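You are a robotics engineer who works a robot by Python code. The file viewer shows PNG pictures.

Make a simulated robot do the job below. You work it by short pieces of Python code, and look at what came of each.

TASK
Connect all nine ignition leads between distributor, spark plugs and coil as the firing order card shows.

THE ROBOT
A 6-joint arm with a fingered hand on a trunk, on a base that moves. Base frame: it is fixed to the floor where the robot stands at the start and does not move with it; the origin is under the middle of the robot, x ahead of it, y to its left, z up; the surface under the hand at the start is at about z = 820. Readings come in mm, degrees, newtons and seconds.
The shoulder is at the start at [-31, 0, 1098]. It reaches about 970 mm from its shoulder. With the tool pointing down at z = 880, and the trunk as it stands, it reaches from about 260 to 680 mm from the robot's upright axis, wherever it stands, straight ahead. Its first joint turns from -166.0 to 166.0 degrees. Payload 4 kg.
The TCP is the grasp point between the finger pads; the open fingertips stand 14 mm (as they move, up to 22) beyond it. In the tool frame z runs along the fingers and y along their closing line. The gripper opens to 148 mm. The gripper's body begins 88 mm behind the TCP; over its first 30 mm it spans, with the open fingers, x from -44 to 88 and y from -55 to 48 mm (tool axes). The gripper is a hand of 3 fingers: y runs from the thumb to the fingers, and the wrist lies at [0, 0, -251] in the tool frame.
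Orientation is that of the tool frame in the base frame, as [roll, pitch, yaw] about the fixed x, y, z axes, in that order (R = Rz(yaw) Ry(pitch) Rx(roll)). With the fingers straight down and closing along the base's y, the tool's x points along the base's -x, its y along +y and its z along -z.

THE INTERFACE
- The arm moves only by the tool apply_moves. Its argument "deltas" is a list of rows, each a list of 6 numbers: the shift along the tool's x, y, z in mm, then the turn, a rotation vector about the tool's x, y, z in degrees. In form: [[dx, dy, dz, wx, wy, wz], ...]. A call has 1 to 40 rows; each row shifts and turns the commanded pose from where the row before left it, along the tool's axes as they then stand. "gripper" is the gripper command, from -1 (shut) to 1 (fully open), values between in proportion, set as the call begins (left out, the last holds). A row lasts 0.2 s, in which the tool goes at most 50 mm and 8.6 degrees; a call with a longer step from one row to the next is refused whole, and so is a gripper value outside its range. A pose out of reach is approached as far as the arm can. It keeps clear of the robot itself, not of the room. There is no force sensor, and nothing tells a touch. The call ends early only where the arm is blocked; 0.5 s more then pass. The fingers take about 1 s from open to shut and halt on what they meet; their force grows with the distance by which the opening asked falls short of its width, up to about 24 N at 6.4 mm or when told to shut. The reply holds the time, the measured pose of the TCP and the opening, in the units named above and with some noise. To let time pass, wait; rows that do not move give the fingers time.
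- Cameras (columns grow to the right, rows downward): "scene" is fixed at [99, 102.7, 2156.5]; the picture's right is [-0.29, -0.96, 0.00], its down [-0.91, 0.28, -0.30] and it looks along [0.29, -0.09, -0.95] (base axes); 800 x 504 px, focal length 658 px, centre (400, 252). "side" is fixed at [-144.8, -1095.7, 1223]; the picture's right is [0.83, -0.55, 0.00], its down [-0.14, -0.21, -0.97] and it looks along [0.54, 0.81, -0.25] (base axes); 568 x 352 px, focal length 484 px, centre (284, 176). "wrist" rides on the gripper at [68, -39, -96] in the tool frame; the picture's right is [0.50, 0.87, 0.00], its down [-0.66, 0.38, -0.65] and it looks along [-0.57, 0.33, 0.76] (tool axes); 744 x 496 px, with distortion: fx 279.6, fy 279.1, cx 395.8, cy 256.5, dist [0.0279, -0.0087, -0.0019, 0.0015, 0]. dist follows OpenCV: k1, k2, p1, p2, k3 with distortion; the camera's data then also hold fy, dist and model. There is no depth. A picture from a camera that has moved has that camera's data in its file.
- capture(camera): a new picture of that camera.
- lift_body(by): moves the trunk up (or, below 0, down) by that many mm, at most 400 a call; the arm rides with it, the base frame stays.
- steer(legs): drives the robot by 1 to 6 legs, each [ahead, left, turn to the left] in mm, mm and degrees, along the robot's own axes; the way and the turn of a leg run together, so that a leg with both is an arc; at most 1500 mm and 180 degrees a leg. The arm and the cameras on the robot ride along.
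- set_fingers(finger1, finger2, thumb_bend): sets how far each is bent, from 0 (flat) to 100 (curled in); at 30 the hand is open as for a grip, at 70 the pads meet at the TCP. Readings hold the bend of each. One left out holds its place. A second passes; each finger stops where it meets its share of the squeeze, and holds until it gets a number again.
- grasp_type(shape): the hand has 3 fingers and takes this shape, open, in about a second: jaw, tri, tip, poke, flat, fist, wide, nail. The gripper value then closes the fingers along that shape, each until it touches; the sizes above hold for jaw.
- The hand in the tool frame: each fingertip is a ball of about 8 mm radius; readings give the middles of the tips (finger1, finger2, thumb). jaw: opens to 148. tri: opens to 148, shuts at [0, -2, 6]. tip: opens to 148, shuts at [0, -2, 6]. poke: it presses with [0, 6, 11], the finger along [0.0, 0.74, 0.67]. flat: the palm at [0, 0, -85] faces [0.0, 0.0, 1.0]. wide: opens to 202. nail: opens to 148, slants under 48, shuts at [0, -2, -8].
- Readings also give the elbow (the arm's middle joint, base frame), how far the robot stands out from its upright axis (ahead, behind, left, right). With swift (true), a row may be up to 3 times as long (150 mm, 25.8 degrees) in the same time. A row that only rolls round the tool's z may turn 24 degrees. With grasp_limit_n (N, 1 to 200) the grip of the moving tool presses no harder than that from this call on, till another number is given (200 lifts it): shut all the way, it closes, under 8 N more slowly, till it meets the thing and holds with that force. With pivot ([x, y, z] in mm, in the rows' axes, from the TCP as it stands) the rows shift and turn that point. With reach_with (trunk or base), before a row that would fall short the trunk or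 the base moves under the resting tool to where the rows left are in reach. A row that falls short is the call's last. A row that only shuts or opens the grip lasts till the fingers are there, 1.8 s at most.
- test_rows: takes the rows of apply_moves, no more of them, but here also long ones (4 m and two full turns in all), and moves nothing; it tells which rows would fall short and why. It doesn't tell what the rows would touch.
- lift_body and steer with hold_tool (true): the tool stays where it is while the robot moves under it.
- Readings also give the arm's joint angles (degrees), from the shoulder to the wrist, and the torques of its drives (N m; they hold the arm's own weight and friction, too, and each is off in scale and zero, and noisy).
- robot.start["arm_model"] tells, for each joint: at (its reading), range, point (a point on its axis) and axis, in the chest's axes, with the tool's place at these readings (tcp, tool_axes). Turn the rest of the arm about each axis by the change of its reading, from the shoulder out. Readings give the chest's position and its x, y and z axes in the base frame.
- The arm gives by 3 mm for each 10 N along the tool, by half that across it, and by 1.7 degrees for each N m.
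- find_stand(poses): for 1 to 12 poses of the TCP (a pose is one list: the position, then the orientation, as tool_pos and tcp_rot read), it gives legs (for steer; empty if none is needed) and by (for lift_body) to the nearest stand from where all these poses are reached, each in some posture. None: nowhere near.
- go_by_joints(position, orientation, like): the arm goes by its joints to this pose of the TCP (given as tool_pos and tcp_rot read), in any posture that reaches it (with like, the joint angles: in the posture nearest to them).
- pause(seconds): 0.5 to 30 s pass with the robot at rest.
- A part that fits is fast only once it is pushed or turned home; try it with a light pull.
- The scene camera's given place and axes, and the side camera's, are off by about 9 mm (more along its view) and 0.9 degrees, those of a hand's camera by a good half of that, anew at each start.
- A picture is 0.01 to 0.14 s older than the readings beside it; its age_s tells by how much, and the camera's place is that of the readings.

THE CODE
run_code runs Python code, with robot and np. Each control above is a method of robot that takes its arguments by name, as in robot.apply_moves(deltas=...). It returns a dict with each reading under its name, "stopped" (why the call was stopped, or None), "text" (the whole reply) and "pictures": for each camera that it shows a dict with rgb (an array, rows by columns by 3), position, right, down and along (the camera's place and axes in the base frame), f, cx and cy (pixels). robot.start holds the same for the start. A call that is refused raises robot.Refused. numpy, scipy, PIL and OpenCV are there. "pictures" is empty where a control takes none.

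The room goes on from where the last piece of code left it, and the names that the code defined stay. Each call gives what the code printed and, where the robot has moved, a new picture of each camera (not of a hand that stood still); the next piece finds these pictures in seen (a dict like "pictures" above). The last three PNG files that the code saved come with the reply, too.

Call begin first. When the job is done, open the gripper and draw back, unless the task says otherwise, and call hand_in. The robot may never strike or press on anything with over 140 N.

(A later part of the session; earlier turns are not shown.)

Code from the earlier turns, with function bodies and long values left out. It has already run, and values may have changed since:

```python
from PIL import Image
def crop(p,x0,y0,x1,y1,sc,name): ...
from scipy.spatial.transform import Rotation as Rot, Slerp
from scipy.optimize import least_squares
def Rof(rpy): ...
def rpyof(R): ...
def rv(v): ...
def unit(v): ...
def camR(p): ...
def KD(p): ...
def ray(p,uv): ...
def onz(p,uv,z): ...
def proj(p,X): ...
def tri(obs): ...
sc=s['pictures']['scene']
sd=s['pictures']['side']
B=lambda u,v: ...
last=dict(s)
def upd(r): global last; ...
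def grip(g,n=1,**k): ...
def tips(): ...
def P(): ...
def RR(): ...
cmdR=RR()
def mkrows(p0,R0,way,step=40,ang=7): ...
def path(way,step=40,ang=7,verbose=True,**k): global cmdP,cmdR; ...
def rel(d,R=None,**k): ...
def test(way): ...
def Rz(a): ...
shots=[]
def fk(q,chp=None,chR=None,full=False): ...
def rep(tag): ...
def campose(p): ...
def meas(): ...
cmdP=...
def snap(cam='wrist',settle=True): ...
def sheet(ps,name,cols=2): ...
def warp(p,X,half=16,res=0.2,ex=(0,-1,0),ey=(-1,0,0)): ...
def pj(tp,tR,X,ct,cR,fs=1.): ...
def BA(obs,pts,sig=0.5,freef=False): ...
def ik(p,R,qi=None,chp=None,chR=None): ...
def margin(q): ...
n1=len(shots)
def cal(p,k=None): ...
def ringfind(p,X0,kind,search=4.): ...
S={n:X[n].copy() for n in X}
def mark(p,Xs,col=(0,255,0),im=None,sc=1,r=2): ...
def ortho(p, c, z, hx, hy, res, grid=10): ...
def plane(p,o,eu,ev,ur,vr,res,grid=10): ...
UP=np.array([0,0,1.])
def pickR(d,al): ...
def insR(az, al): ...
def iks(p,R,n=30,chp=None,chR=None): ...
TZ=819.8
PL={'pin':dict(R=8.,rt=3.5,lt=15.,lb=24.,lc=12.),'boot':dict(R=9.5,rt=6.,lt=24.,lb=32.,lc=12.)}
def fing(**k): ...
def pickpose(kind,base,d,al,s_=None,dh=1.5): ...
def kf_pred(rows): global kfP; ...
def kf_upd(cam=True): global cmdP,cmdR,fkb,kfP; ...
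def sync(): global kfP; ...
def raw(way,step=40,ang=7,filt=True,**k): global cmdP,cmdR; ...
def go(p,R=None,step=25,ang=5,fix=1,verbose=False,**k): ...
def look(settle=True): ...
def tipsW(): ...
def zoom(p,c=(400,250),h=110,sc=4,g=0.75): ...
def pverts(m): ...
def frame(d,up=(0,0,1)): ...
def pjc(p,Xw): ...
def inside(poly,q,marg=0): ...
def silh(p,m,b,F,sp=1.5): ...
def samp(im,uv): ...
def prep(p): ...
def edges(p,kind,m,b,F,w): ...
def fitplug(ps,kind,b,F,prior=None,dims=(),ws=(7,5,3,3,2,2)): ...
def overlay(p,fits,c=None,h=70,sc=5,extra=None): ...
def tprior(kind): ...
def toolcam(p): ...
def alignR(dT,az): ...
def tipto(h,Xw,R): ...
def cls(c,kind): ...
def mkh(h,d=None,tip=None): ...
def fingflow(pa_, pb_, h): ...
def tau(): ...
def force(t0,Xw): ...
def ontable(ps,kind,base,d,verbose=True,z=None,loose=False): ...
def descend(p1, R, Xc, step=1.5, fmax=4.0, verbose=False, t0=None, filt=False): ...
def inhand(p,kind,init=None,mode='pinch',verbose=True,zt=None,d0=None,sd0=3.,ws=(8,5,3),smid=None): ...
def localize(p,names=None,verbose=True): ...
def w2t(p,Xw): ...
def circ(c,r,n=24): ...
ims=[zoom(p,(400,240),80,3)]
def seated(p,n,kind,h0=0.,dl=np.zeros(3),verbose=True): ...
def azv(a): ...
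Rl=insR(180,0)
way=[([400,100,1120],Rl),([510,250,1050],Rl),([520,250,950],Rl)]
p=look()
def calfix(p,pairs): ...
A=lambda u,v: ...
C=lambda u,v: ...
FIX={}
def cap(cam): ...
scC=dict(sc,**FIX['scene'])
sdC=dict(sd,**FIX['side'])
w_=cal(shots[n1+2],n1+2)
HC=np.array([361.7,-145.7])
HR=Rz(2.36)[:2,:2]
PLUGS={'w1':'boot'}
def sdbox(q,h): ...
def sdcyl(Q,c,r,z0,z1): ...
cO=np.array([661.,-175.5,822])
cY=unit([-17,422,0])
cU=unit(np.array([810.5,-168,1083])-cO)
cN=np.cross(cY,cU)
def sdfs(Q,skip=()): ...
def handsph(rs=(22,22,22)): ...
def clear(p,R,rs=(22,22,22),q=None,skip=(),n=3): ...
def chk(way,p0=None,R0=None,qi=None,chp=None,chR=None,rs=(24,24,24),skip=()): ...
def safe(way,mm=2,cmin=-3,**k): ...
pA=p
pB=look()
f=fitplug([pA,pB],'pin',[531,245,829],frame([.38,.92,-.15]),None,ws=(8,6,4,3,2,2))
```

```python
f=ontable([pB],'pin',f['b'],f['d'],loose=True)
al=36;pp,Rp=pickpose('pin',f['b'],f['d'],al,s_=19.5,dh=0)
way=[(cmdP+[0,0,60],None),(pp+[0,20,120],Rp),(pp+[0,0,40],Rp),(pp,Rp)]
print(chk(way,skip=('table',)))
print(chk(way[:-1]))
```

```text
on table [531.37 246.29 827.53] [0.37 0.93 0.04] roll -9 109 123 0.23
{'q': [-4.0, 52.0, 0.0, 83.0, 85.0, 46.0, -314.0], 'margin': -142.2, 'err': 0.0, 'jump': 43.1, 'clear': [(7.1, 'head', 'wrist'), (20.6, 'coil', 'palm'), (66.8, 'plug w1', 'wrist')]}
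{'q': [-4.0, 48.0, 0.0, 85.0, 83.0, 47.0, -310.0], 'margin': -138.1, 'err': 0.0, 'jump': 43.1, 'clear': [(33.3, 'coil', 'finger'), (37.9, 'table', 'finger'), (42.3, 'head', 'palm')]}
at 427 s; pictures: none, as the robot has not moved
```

```python
def azt(R):
    # thumb azimuth and lean of an insR-like orientation
    x=R[:,0];az=(np.degrees(np.arctan2(x[1],x[0]))+90)%360
    return az,np.degrees(np.arctan2(-R[:,2]@azv(az),-R[2,2]))
def turnway(p1,az1,t1,p0=None,R0=None):
    az0,t0=azt(cmdR if R0 is None else R0);p0=cmdP if p0 is None else np.array(p0,float);p1=np.array(p1,float)
    n=max(1,int(np.ceil(max(abs(az1-az0),abs(t1-t0))/30)))
    return [(p0+(p1-p0)*i/n,insR(az0+(az1-az0)*i/n,t0+(t1-t0)*i/n)) for i in range(1,n+1)]
def run(way,step=20,ang=4,check=True,**k):
    if check: c=safe(way,**k)
    for w in way: go(*w,step=step,ang=ang,fix=0)
print(azt(cmdR),azt(Rp))
az,t=azt(Rp)
run([(cmdP+[0,30,80],None)]);run(turnway([500,290,1000],150,-15));run(turnway(pp+[0,30,120],az,t))
grip(-0.62,2);print(last['fingertips'])
run([(pp+[0,0,25],Rp)],step=10);go(pp+[0,0,12],Rp,step=3,fix=1);p=look()
f=ontable(p,'pin',f['b'],f['d'],loose=True);ims=[overlay(p,f,h=60,sc=4)];sheet(ims,'a.png',1)
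```

```text
(np.float64(249.89398148750954), np.float64(0.10655735270521066)) (np.float64(68.07065755356234), np.float64(-54.0))
Traceback (most recent call last):
  File "code56", line 15, in <module>
    run([(cmdP+[0,30,80],None)]);run(turnway([500,290,1000],150,-15));run(turnway(pp+[0,30,120],az,t))
    ~~~^^^^^^^^^^^^^^^^^^^^^^^^^
  File "code56", line 11, in run
    if check: c=safe(way,**k)
                ~~~~^^^^^^^^^
  File "code54", line 53, in safe
    if c['margin']<mm or c['err']>1 or c['jump']>35 or c['clear'][0][0]<cmin: raise RuntimeError('unsafe '+str(c))
                                                                              ^^^^^^^^^^^^^^^^^^^^^^^^^^^^^^^^^^^^
RuntimeError: unsafe {'q': [-25.0, 59.0, 0.0, 22.0, -4.0, 90.0, -45.0], 'margin': 18.3, 'err': 9.6, 'jump': 8.3, 'clear': [(105.9, 'table', 'finger'), (139.7, 'coil', 'finger'), (173.8, 'head', 'finger')]}
at 427 s; pictures: none, as the robot has not moved
```

```python
def base_to(x,y,hold=True,hd=0.):
    bx,by,bh=last['robot x, y, heading'];v=Rz(-bh)@np.array([x-bx,y-by,0])
    r=upd(robot.steer(legs=[[float(v[0]),float(v[1]),float(hd-bh)]],hold_tool=hold));sync();print('base',r['robot x, y, heading'],r['stopped'],[l for l in r['text'].split('\n') if ':' not in l or 'bump' in l or 'short' in l])
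base_to(0,0)
run([(cmdP+[0,30,80],None)]);run(turnway([500,290,1000],150,-15));run(turnway(pp+[0,30,120],az,t))
grip(-0.62,2);print(last['fingertips'])
run([(pp+[0,0,25],Rp)],step=10);go(pp+[0,0,12],Rp,step=3,fix=1);p=look()
f=ontable(p,'pin',f['b'],f['d'],loose=True);ims=[overlay(p,f,h=60,sc=4)];sheet(ims,'a.png',1)
```

```text
base [-1.2, 2.0, -0.2] None []
[[15.7, 10.8, 4.9], [-16.2, 9.2, 4.8], [-0.1, -20.6, 5.4]]
on table [527.27 246.78 830.81] [0.36 0.9  0.25] roll 15 87 152 0.25
at 451 s; pictures: scene, wrist, side, a.png
```

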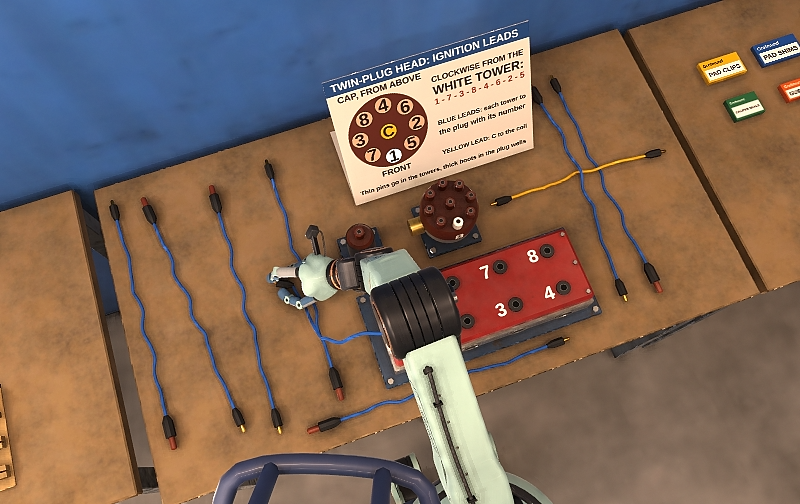

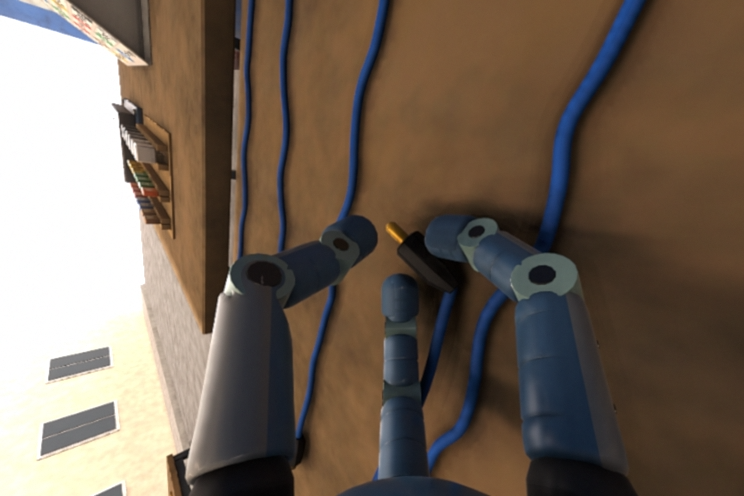

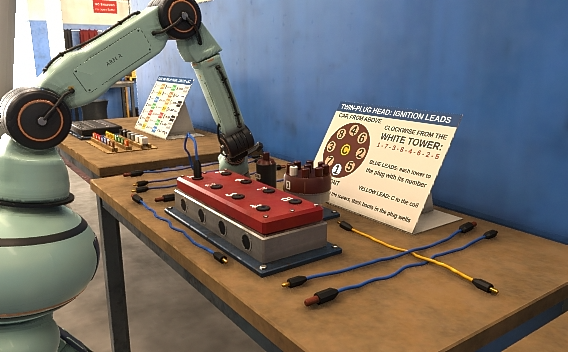

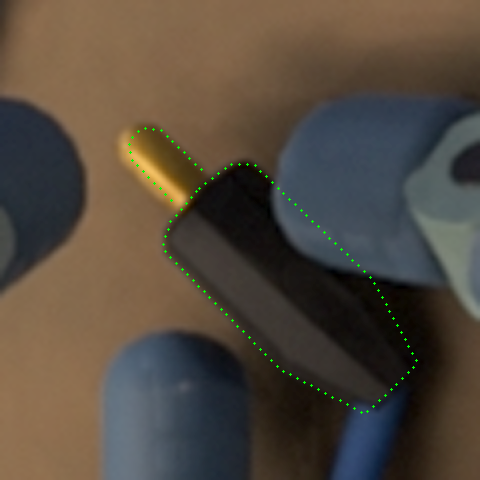

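```python
fs_=[ontable(p,'pin',b_,azv(a)) for b_,a in (((528,247),68),((526,248),85),((524,249),95))]
f=max(fs_,key=lambda f:f['n']-30*f['rms'])
sheet([overlay(p,f,h=60,sc=4),ortho(p,(520,235),TZ+8,40,40,1/6.)[:480,:480]],'a.png');print(last['fingertips'],tipsW())
```

```text
on table [525.7  247.06 828.14] [0.23 0.97 0.01] roll 10 74 145 0.36
on table [525.68 246.99 828.12] [0.22 0.98 0.  ] roll 10 77 144 0.35
on table [525.61 247.03 828.09] [0.22 0.98 0.  ] roll 8 75 144 0.34
[[19.4, 11.2, 6.2], [-19.3, 10.9, 5.5], [0.6, -22.6, 5.7]] [[541.18 220.41 838.17]
 [505.23 234.74 838.88]
 [531.23 245.58 865.8 ]]
at 451 s; pictures: a.png
```

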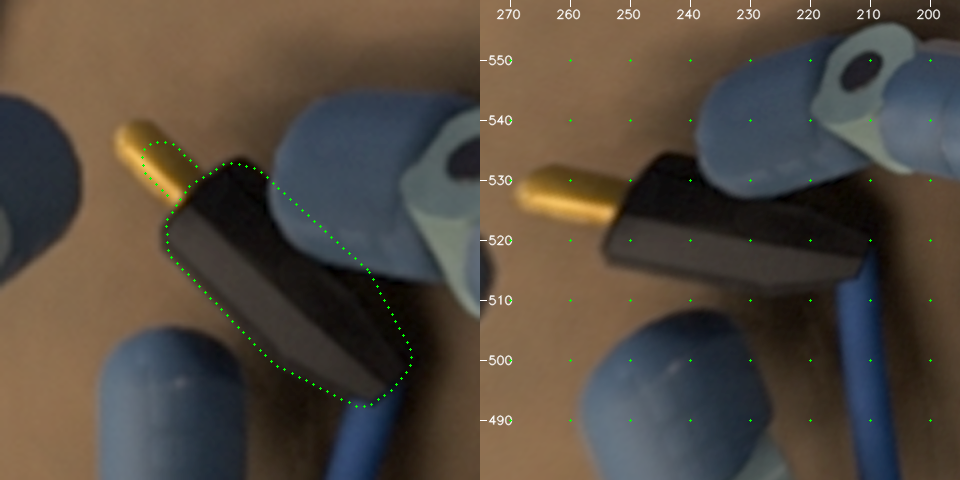

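```python
pp,Rp=pickpose('pin',(527.0,246.8),(.33,.94),al,s_=19.5,dh=0)
go(pp+[0,0,9],Rp,step=2,fix=0);go(pp+[0,0,7],Rp,step=2,fix=0);t0=tau()
print(descend(pp-[0,0,1],Rp,pp,step=1,fmax=2.5,verbose=True),tipsW())
p=look();ims=[zoom(p,(400,250),70,3)]
grip(-0.85,2);print(last['fingertips'],last['bend'],tipsW())
p=look();ims.append(zoom(p,(400,250),70,3))
go(cmdP+[0,0,8],None,step=2,fix=0);p=look();print(last['fingertips']);h=inhand(p,'pin');ims.append(overlay(h['q'],h,c=(400,250),h=70,sc=3))
sheet(ims,'a.png',3)
```

```text
left 7.4 [-0.59 -0.78  0.56]
 left 6.4 [-0.27 -0.48  0.09]
 left 5.5 [-0.48 -0.75  0.25]
 left 4.6 [-0.71 -0.92  0.29]
 left 3.7 [-0.22 -0.45  0.08]
 left 2.8 [-0.18 -0.01  0.88]
 left 1.8 [-0.55  0.16  2.23]
 left 0.9 [-0.65 -0.54  3.31]
(False, array([-0.65, -0.54,  3.31])) [[537.85 221.52 827.54]
 [502.91 234.01 828.  ]
 [527.27 245.72 853.8 ]]
[[13.1, 4.6, 5.2], [-13.1, 5.9, 5.1], [-0.4, -10.0, 3.2]] [68.0, 67.0, 67.0] [[533.63 226.11 832.09]
 [508.63 233.99 831.09]
 [523.2  237.15 845.07]]
[[13.1, 4.6, 5.2], [-13.7, 6.8, 5.5], [-0.4, -10.0, 3.2]]
in hand: tip [ -2.99 -13.28  27.48] al 40.7 yaw -4.5 s 15.3 off [ 0.4 -0.1 -0. ] n 62 160 rms 0.25 tipd [13.8, 13.0, 13.4] | W [527.8  258.48 841.41] [0.25 0.97 0.08]
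at 461 s; pictures: scene, wrist, side, a.png
```

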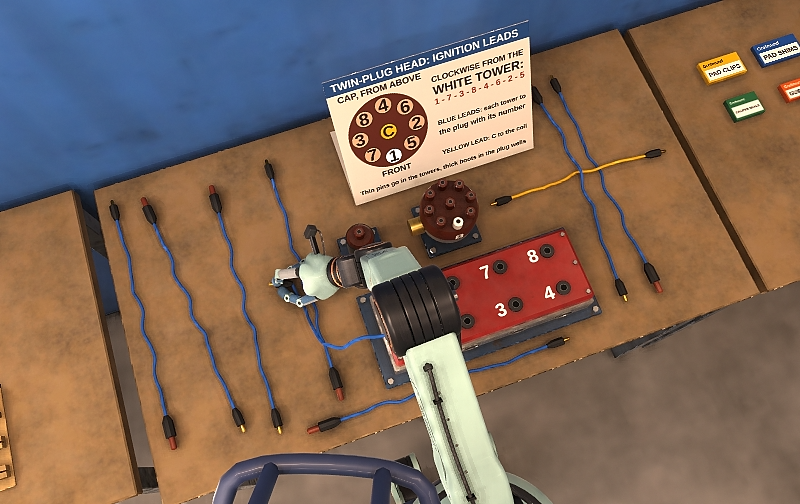

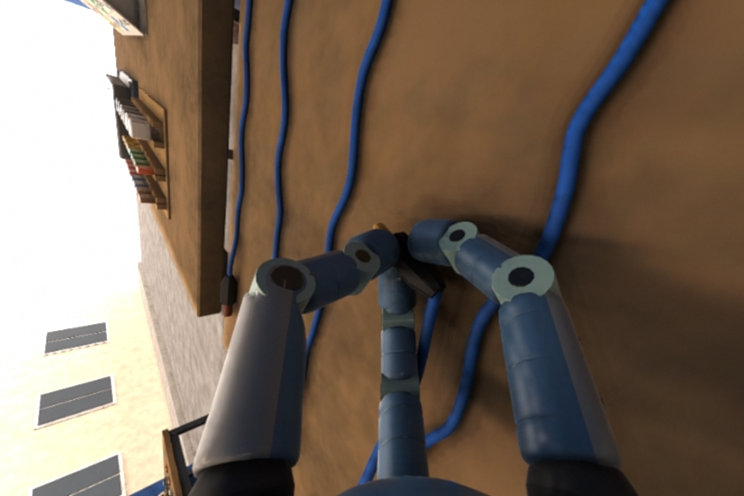

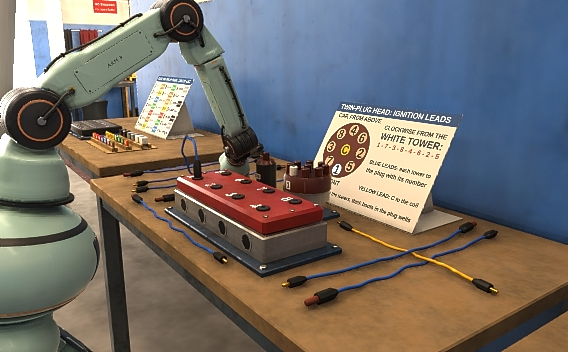

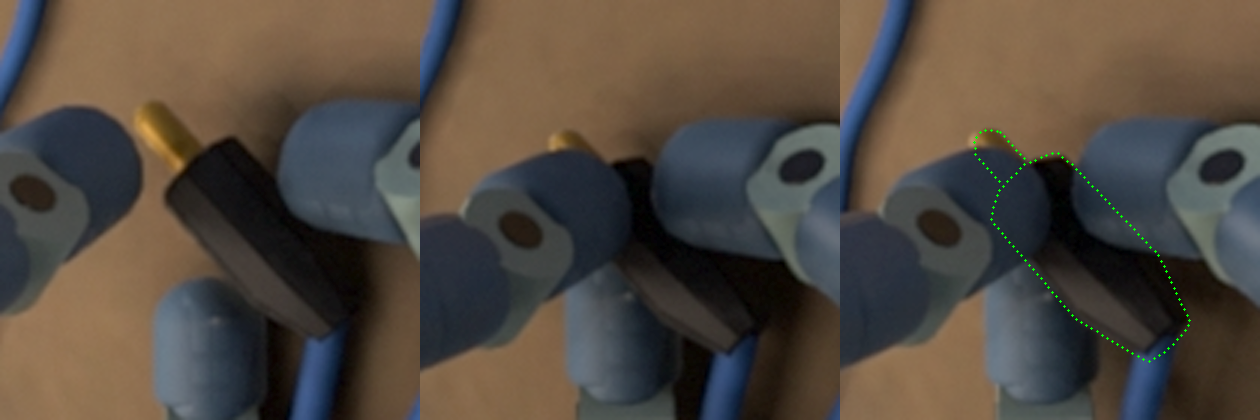

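```python
R=alignR(h['d'],108);print(azt(R))
print(clear(tipto(h,S['T1']-[0,0,8],R),R,(14,14,10)))
run([(cmdP+[-10,-10,60],None),([490,190,1040],None)],step=12)
w=turnway([470,20,1070],90,0)
run(w,step=12,ang=3)
run([(tipto(h,S['T1']+[0,0,50],R),R)],step=12,ang=3)
p=look();h2=inhand(p,'pin',h);sheet([overlay(toolcam(p),h,h=60,sc=4),overlay(toolcam(p),h2,h=60,sc=4)],'a.png');print(last['fingertips'])
```

```text
(np.float64(108.0), np.float64(40.81792389078278))
[(2.9, 'towers', 'finger'), (22.3, 'cap', 'finger'), (65.4, 'head', 'finger')]
in hand: tip [ -1.87 -12.47  29.13] al 39.0 yaw -2.5 s 14.2 off [ 0.6 -1.1 -0.9] n 87 157 rms 0.26 tipd [14.6, 13.3, 14.0] | W [ 510.45 -140.03 1003.51] [ 0.05 -0.01 -1.  ]
[[13.8, 3.6, 6.0], [-13.9, 4.6, 6.7], [0.7, -9.9, 3.9]]
at 475 s; pictures: scene, wrist, side, a.png
```

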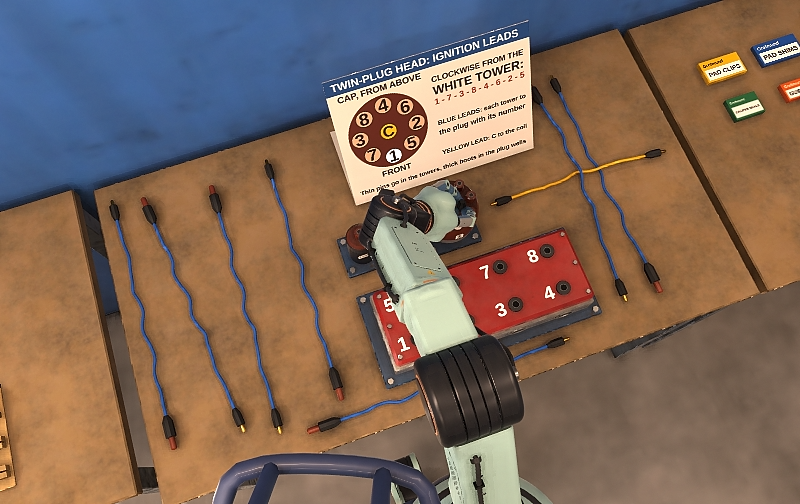

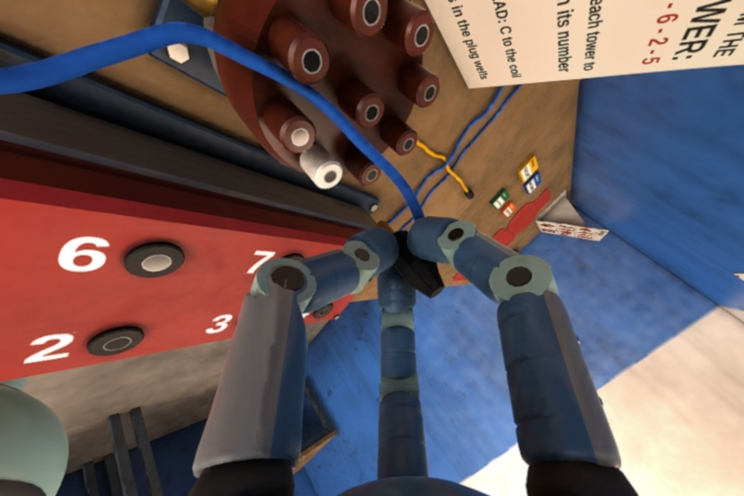

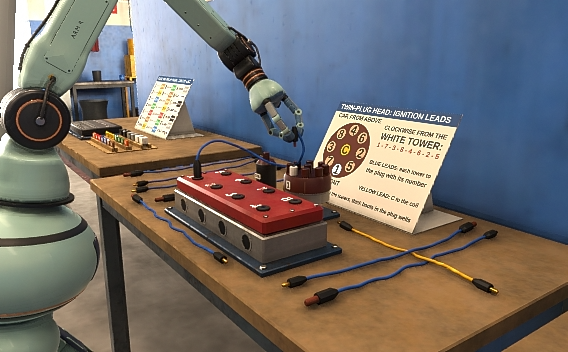

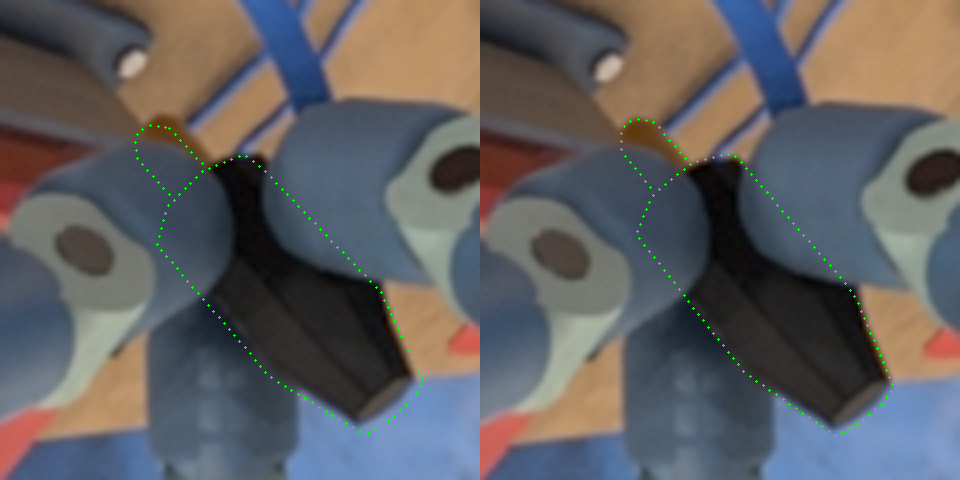

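```python
crop(cap('side'),180,60,350,210,6,'a.png');crop(p,250,100,520,340,4,'b.png')
```

```text
at 475 s; pictures: a.png, b.png
```

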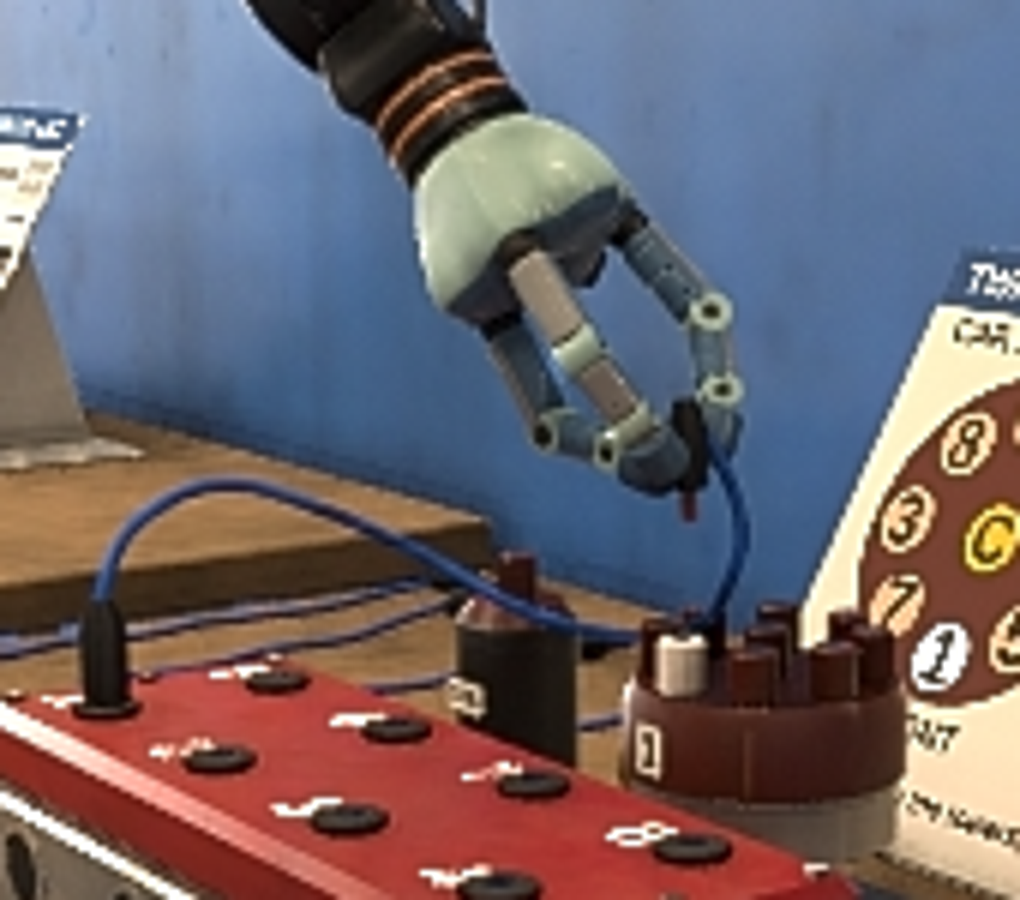

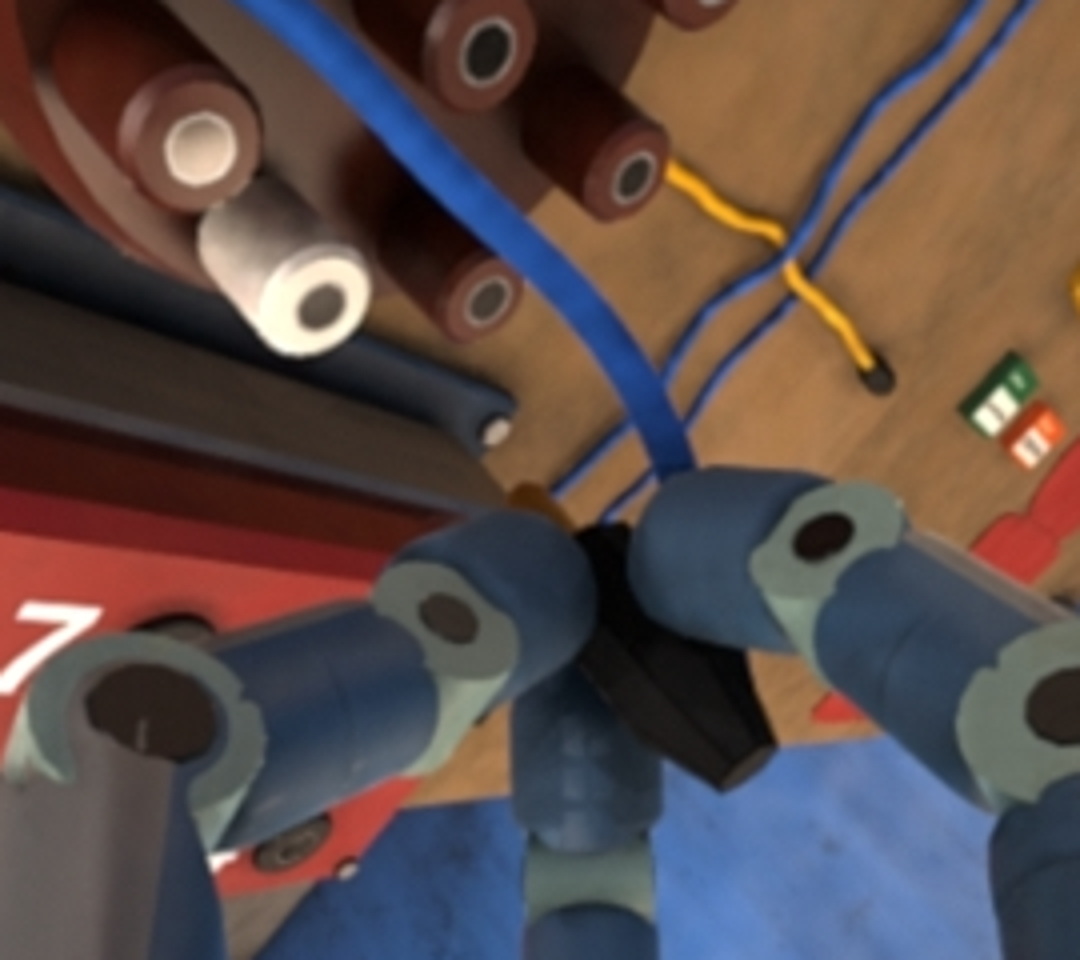

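```python
h=h2
for az in (28,40,55):
    R=alignR(h['d'],az)
    w=[(cmdP+[0,0,30],None)];w+=turnway([510,-190,1070],az,h['al'],p0=w[0][0])+[(tipto(h,S['T1']+[0,0,40],R),R),(tipto(h,S['T1']-[0,0,8],R),R)]
    print(az,chk(w,rs=(14,14,10)))
print(last['text'])
```

```text
28 {'q': [5.0, 52.0, 0.0, 48.0, -22.0, 103.0, 149.0], 'margin': -0.7, 'err': 0.0, 'jump': 8.5, 'clear': [(4.2, 'towers', 'finger'), (23.3, 'cap', 'finger'), (75.7, 'head', 'finger')]}
40 {'q': [2.0, 47.0, 0.0, 58.0, -27.0, 95.0, 143.0], 'margin': 9.8, 'err': 0.0, 'jump': 7.7, 'clear': [(4.2, 'towers', 'finger'), (23.3, 'cap', 'finger'), (74.2, 'head', 'finger')]}
55 {'q': [-0.0, 41.0, 0.0, 71.0, -33.0, 84.0, 136.0], 'margin': 21.9, 'err': 0.0, 'jump': 6.0, 'clear': [(4.2, 'towers', 'finger'), (23.3, 'cap', 'finger'), (72.7, 'head', 'finger')]}
time: 474.9
tool_pos: [505.7, -131.0, 1033.8]
tcp_rot: [139.5, -4.8, 18.1]
finger_gap: 12.7
shape: jaw
bend: [67.0, 66.0, 67.0]
fingertips: [[13.8, 3.6, 6.0], [-13.9, 4.6, 6.7], [0.7, -9.9, 3.9]]
joint angles: [-2.3, 15.4, 0.0, 107.2, -56.3, 47.3, 115.3]
joint torques: [0.23, -12.96, -0.07, -4.45, -0.38, 0.23, -0.04]
elbow: [158.6, 7.4, 1424.0]
trunk travel left (down, up): [-250.0, 67.0]
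robot x, y, heading: [-1.2, 2.0, -0.2]
stands out: [557.0, 293.0, 350.0, 260.0]
chest position: [-60.6, 1.2, 1102.3]
chest axes: [[0.988, -0.0016, -0.1542], [0.0017, 1.0, 0.0], [0.1542, -0.0003, 0.988]]
at 475 s; pictures: none, as the robot has not moved
```

```python
R=alignR(h['d'],38)
w=[(cmdP+[0,0,30],None)];w+=turnway([510,-190,1070],38,h['al'],p0=w[0][0])+[(tipto(h,S['T1']+[0,0,30],R),R)]
run(w,step=10,ang=3,rs=(14,14,10))
go(tipto(h,S['T1']+[0,0,20],R),R,step=3,fix=1)
p=look();h2=inhand(p,'pin',h);dl=localize(p)
Image.fromarray(overlay(toolcam(p),h2,h=90,sc=4)).save('a.png');crop(cap('side'),180,60,350,210,5,'b.png')
```

```text
in hand: tip [ -1.69 -14.27  27.82] al 48.4 yaw -2.2 s 15.2 off [-0.3 -1.2 -1.3] n 86 161 rms 0.15 tipd [14.4, 15.0, 16.2] | W [ 509.88 -138.53  974.72] [ 0.13  0.1  -0.99]
rings [('T1', [-0.2, 0.6]), ('T2', [-0.6, 0.8]), ('T3', [-0.6, 0.3]), ('T4', [-1.0, 0.6]), ('T5', [-0.5, 0.8]), ('T6', [-1.0, 0.7]), ('T7', [-0.3, 0.4]), ('T8', [-0.9, 0.3]), ('TC', [-0.6, 0.6])] -> true minus believed [ 1.15 -0.54  0.58]
at 487 s; pictures: scene, wrist, side, a.png, b.png
```

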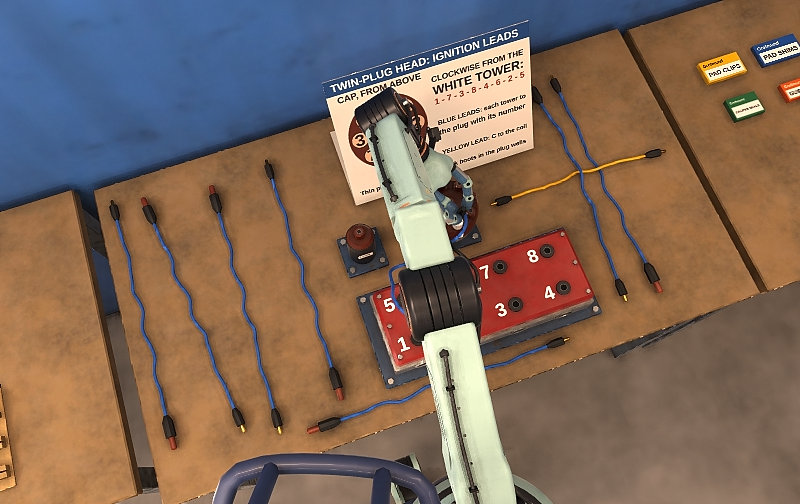

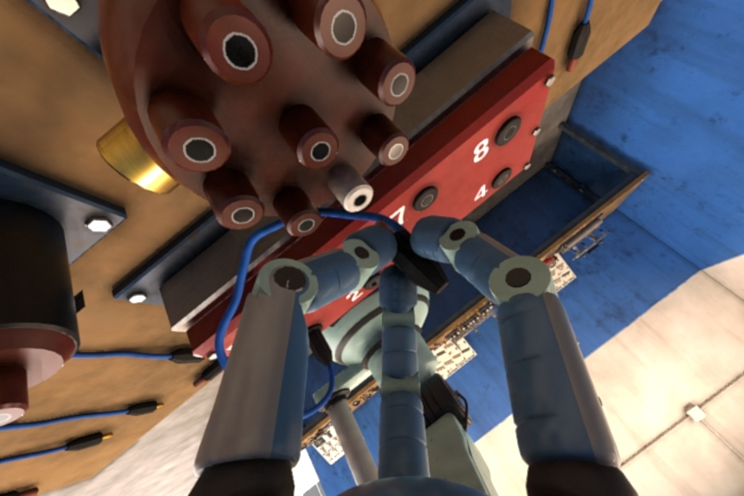

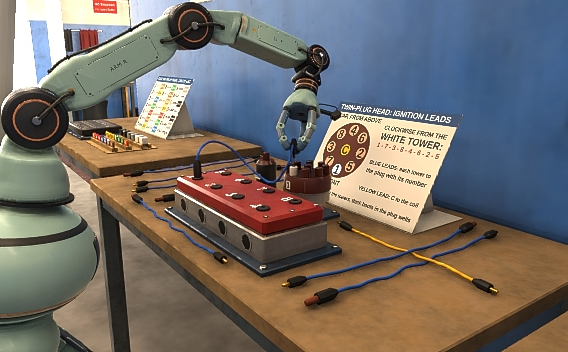

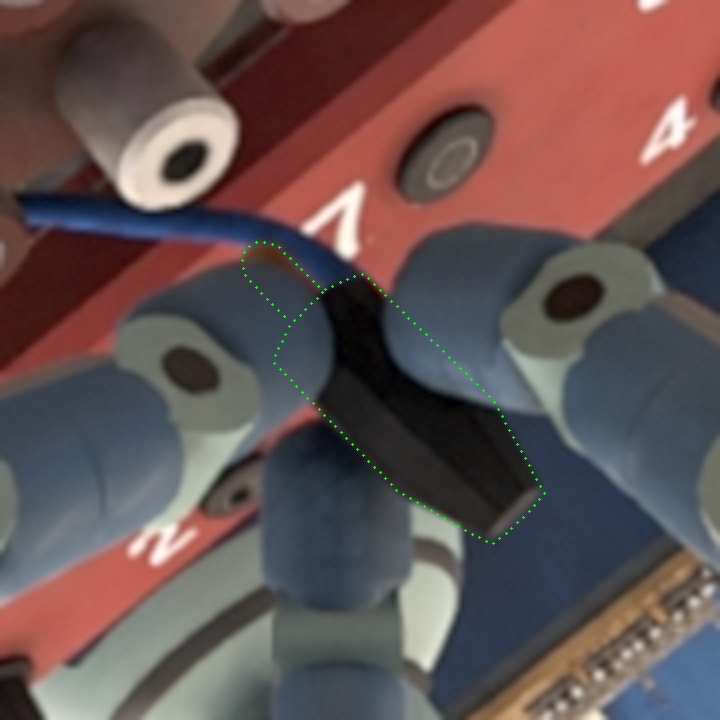

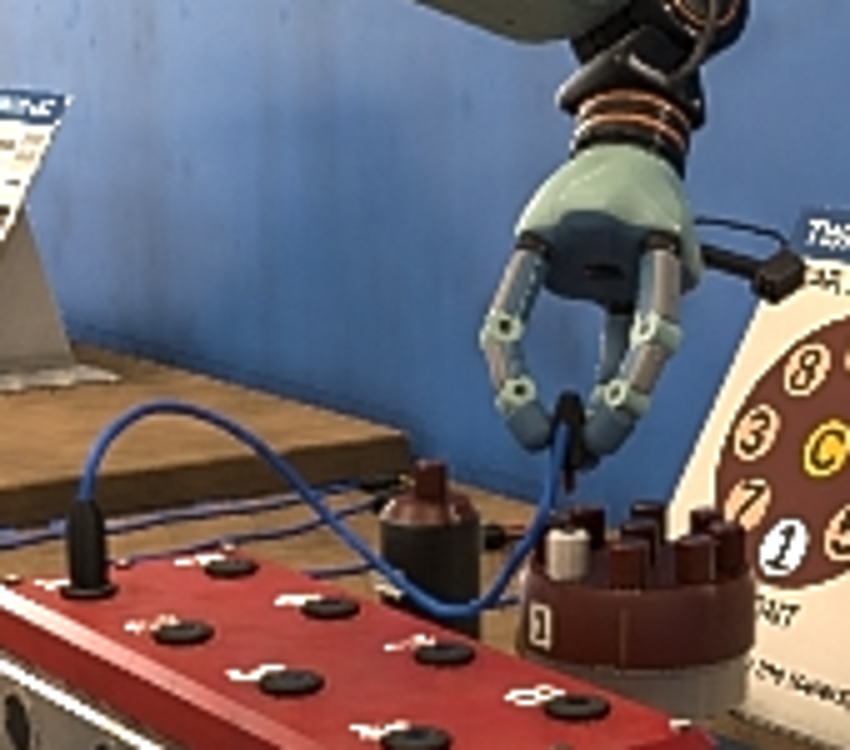

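```python
hm=mkh(h2,d=h['d']+h2['d'],tip=(h['tip']+2*h2['tip'])/3);R=alignR(hm['d'],36);tg=S['T1']-dl
print(safe([(tipto(hm,tg+[0,0,8],R),R),(tipto(hm,tg-[0,0,8],R),R)],rs=(14,14,10)))
go(tipto(hm,tg+[0,0,8],R),R,step=2,ang=1,fix=1);p=look();dl=localize(p);tg=S['T1']-dl
go(tipto(hm,tg+[0,0,5],R),R,step=1.5,fix=0);go(tipto(hm,tg+[0,0,3],R),R,step=1,fix=0)
p=look();ims=[overlay(toolcam(p),h2,h=55,sc=5)];t0=tau();sdp=cap('side')
print(descend(tipto(hm,tg-[0,0,9],R),R,tg,step=1,fmax=4,verbose=True,t0=t0))
p=look();ims.append(overlay(toolcam(p),h2,h=55,sc=5));sheet(ims,'a.png');print(last['fingertips'])
sheet([zoom(q,(293,160),25,10,1) for q in (sdp,cap('side'))],'b.png')
```

```text
{'q': [2.0, 52.0, 0.0, 50.0, -27.0, 103.0, 145.0], 'margin': 10.3, 'err': 0.0, 'jump': 5.3, 'clear': [(2.6, 'towers', 'finger'), (21.8, 'cap', 'finger'), (74.2, 'head', 'finger')]}
rings [('T1', [-0.5, 0.3]), ('T2', [-0.9, 0.6]), ('T3', [-1.0, 0.0]), ('T4', [-1.2, 0.4]), ('T5', [-0.6, 0.6]), ('T6', [-1.1, 0.6]), ('T7', [-0.6, 0.2]), ('T8', [-1.1, 0.2]), ('TC', [-0.9, 0.4])] -> true minus believed [ 1.35 -0.33  0.41]
 left 11.2 [-0.21 -0.12 -0.23]
 left 10.2 [-0.09  0.22  0.29]
 left 9.3 [-0.01  0.27  0.37]
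 left 8.4 [ 0.22 -0.26  0.33]
 left 7.4 [-0.03 -0.24  0.05]
 left 6.5 [-0.2  -0.67  0.47]
 left 5.6 [-0.41 -0.27  1.2 ]
 left 4.6 [-0.74 -0.43  2.5 ]
 left 3.7 [-0.55 -0.31  2.35]
 left 2.8 [-1.08 -0.46  2.57]
 left 1.9 [-0.58 -0.33  3.5 ]
 left 0.9 [-1.3  -0.92  4.04]
(False, array([-1.3 , -0.92,  4.04]))
[[14.1, 7.5, 6.6], [-14.2, 8.1, 7.6], [0.1, -12.7, 4.8]]
at 498 s; pictures: scene, wrist, side, a.png, b.png
```

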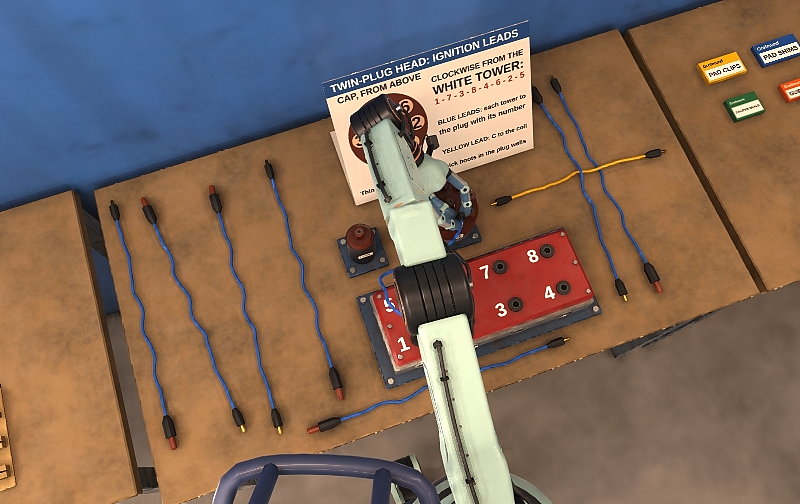

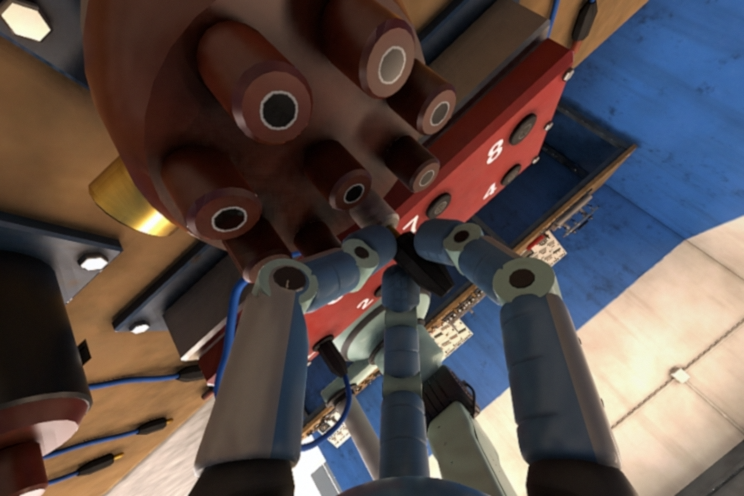

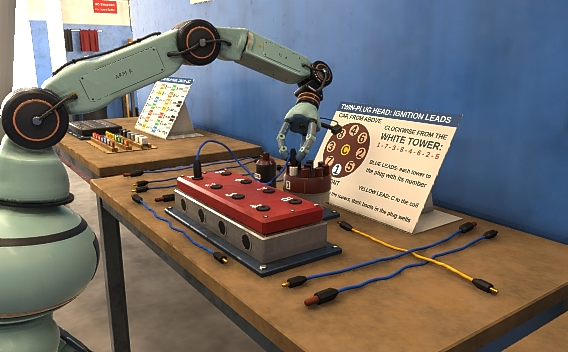

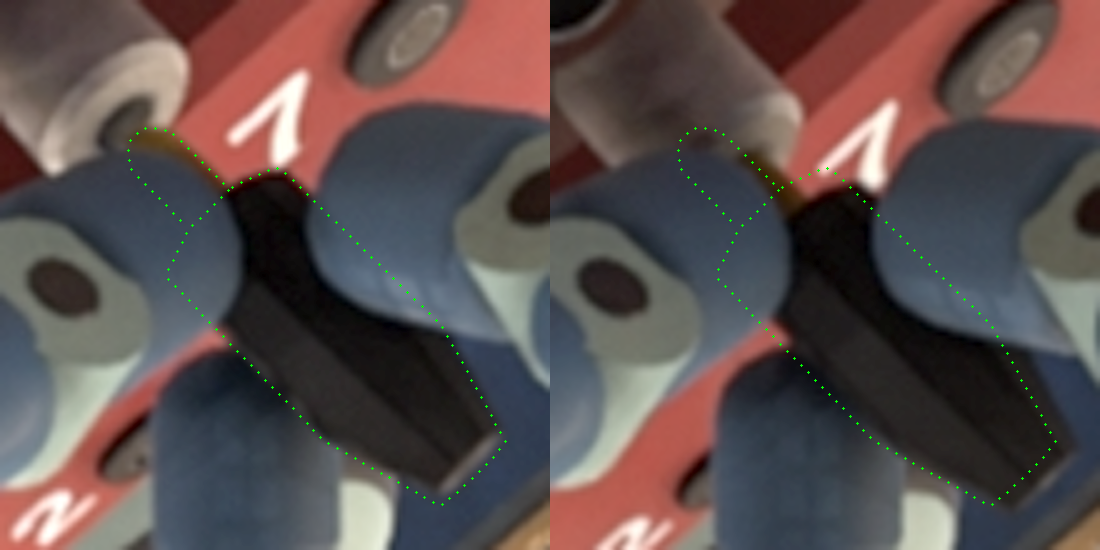

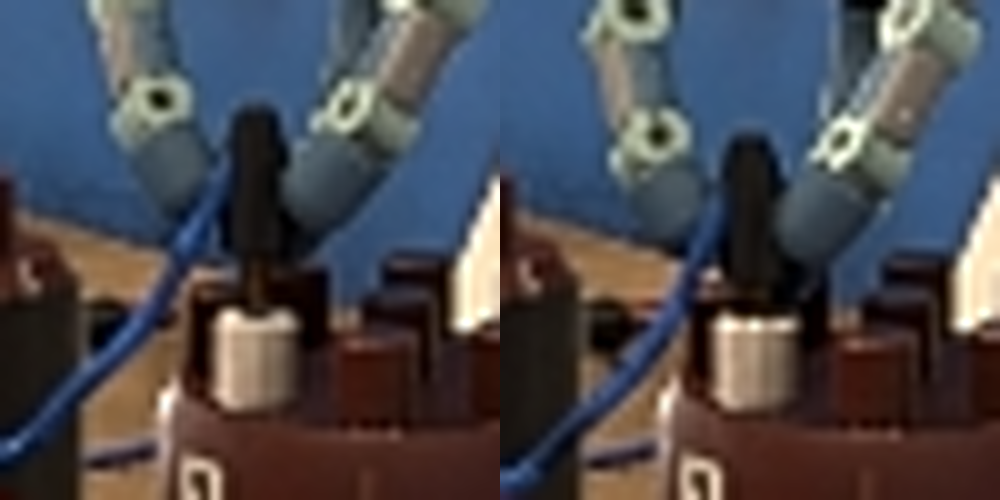

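```python
print(descend(cmdP-[0,0,7],R,tg,step=1,fmax=8,verbose=True,t0=t0));print(last['fingertips'])
p=look();ims=[overlay(toolcam(p),h2,h=55,sc=5)];sdp=cap('side')
raw([(cmdP+[0,0,3],None)],1,1,filt=False)
grip(-0.68,3);sync()
go(cmdP+[0,0,14],None,step=2,fix=1);p=look();dl=localize(p,verbose=False)
f=seated(p,'T1','pin',4,dl);ims.append(overlay(p,f,h=55,sc=5));sheet(ims,'a.png')
sheet([zoom(q,(293,160),25,10,1) for q in (sdp,cap('side'))],'b.png')
```

```text
left 6.0 [-0.14 -1.08  4.1 ]
 left 5.0 [-0.13  0.04  4.55]
 left 4.0 [-0.47  0.55  4.89]
 left 3.0 [-1.37 -1.02  6.49]
 left 2.0 [-1.83 -1.72  7.75]
(False, array([-1.83, -1.72,  7.75]))
[[13.8, 6.4, 6.5], [-13.1, 6.8, 7.5], [-0.1, -11.3, 4.7]]
T1 gap 9.3 dir [ 0.01  0.03 -1.  ] 22 156
at 507 s; pictures: scene, wrist, side, a.png, b.png
```

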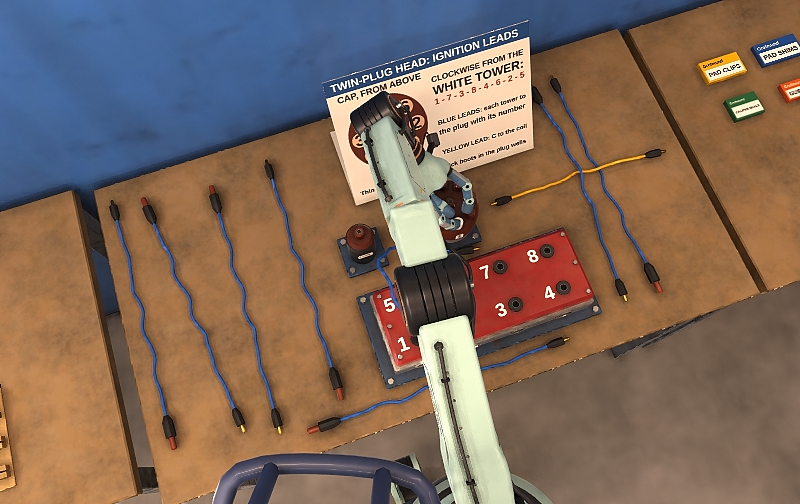

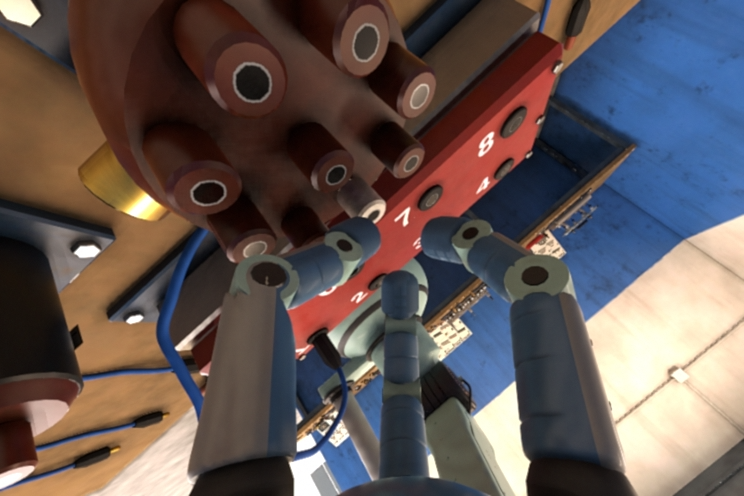

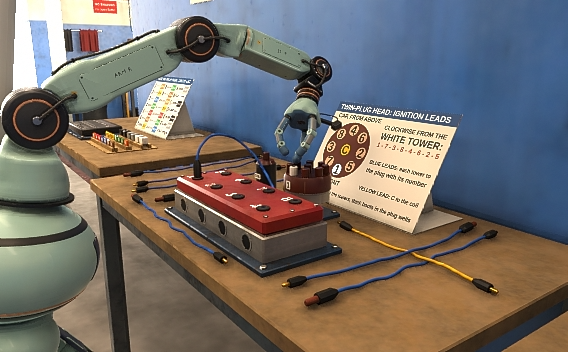

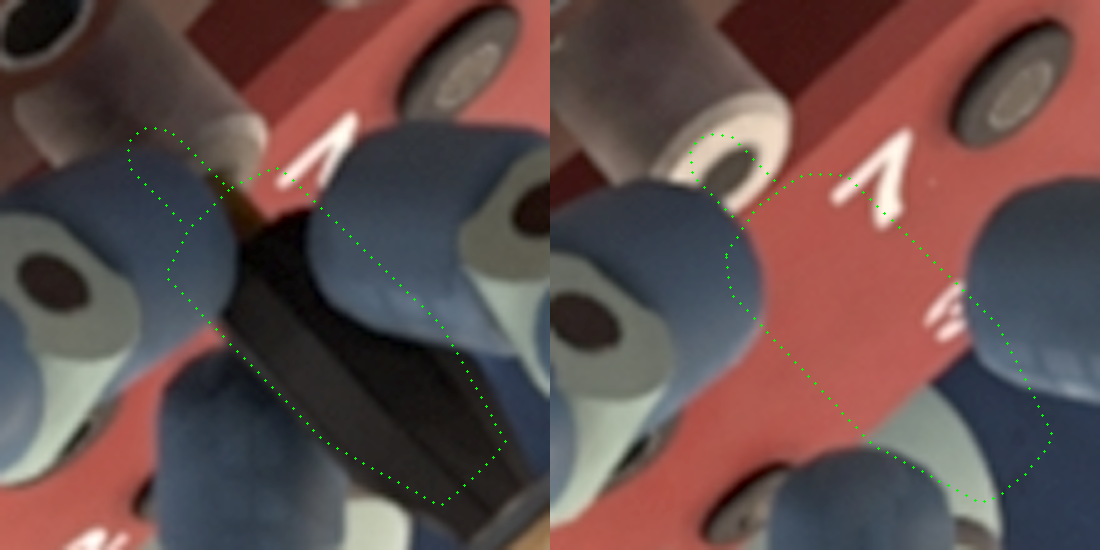

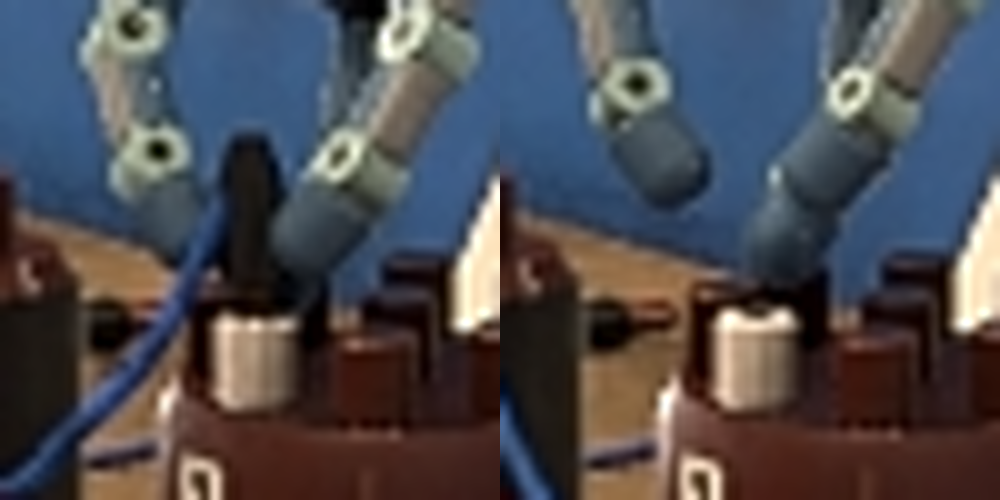

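```python
run([(cmdP+[-20,0,70],None)],step=10,cmin=-10)
run(turnway([470,-130,1090],120,0));run(turnway([470,-130,1060],180,0))
grip(0,1)
for tb in (85,100): fing(thumb_bend=tb);ims=[look()]
grip(0.5,2);go([480,-150,1020],insR(150,0));p=look()
sheet([ims[0],p],'a.png')
```

```text
bend [50.0, 50.0, 80.0] tips [[38.7, 22.3, 6.1], [-39.0, 22.9, 6.3], [0.0, 11.9, -8.2]]
bend [50.0, 50.0, 100.0] tips [[38.7, 22.3, 6.1], [-39.0, 22.9, 6.3], [-0.8, 28.5, -37.8]]
at 528 s; pictures: scene, wrist, side, a.png
```

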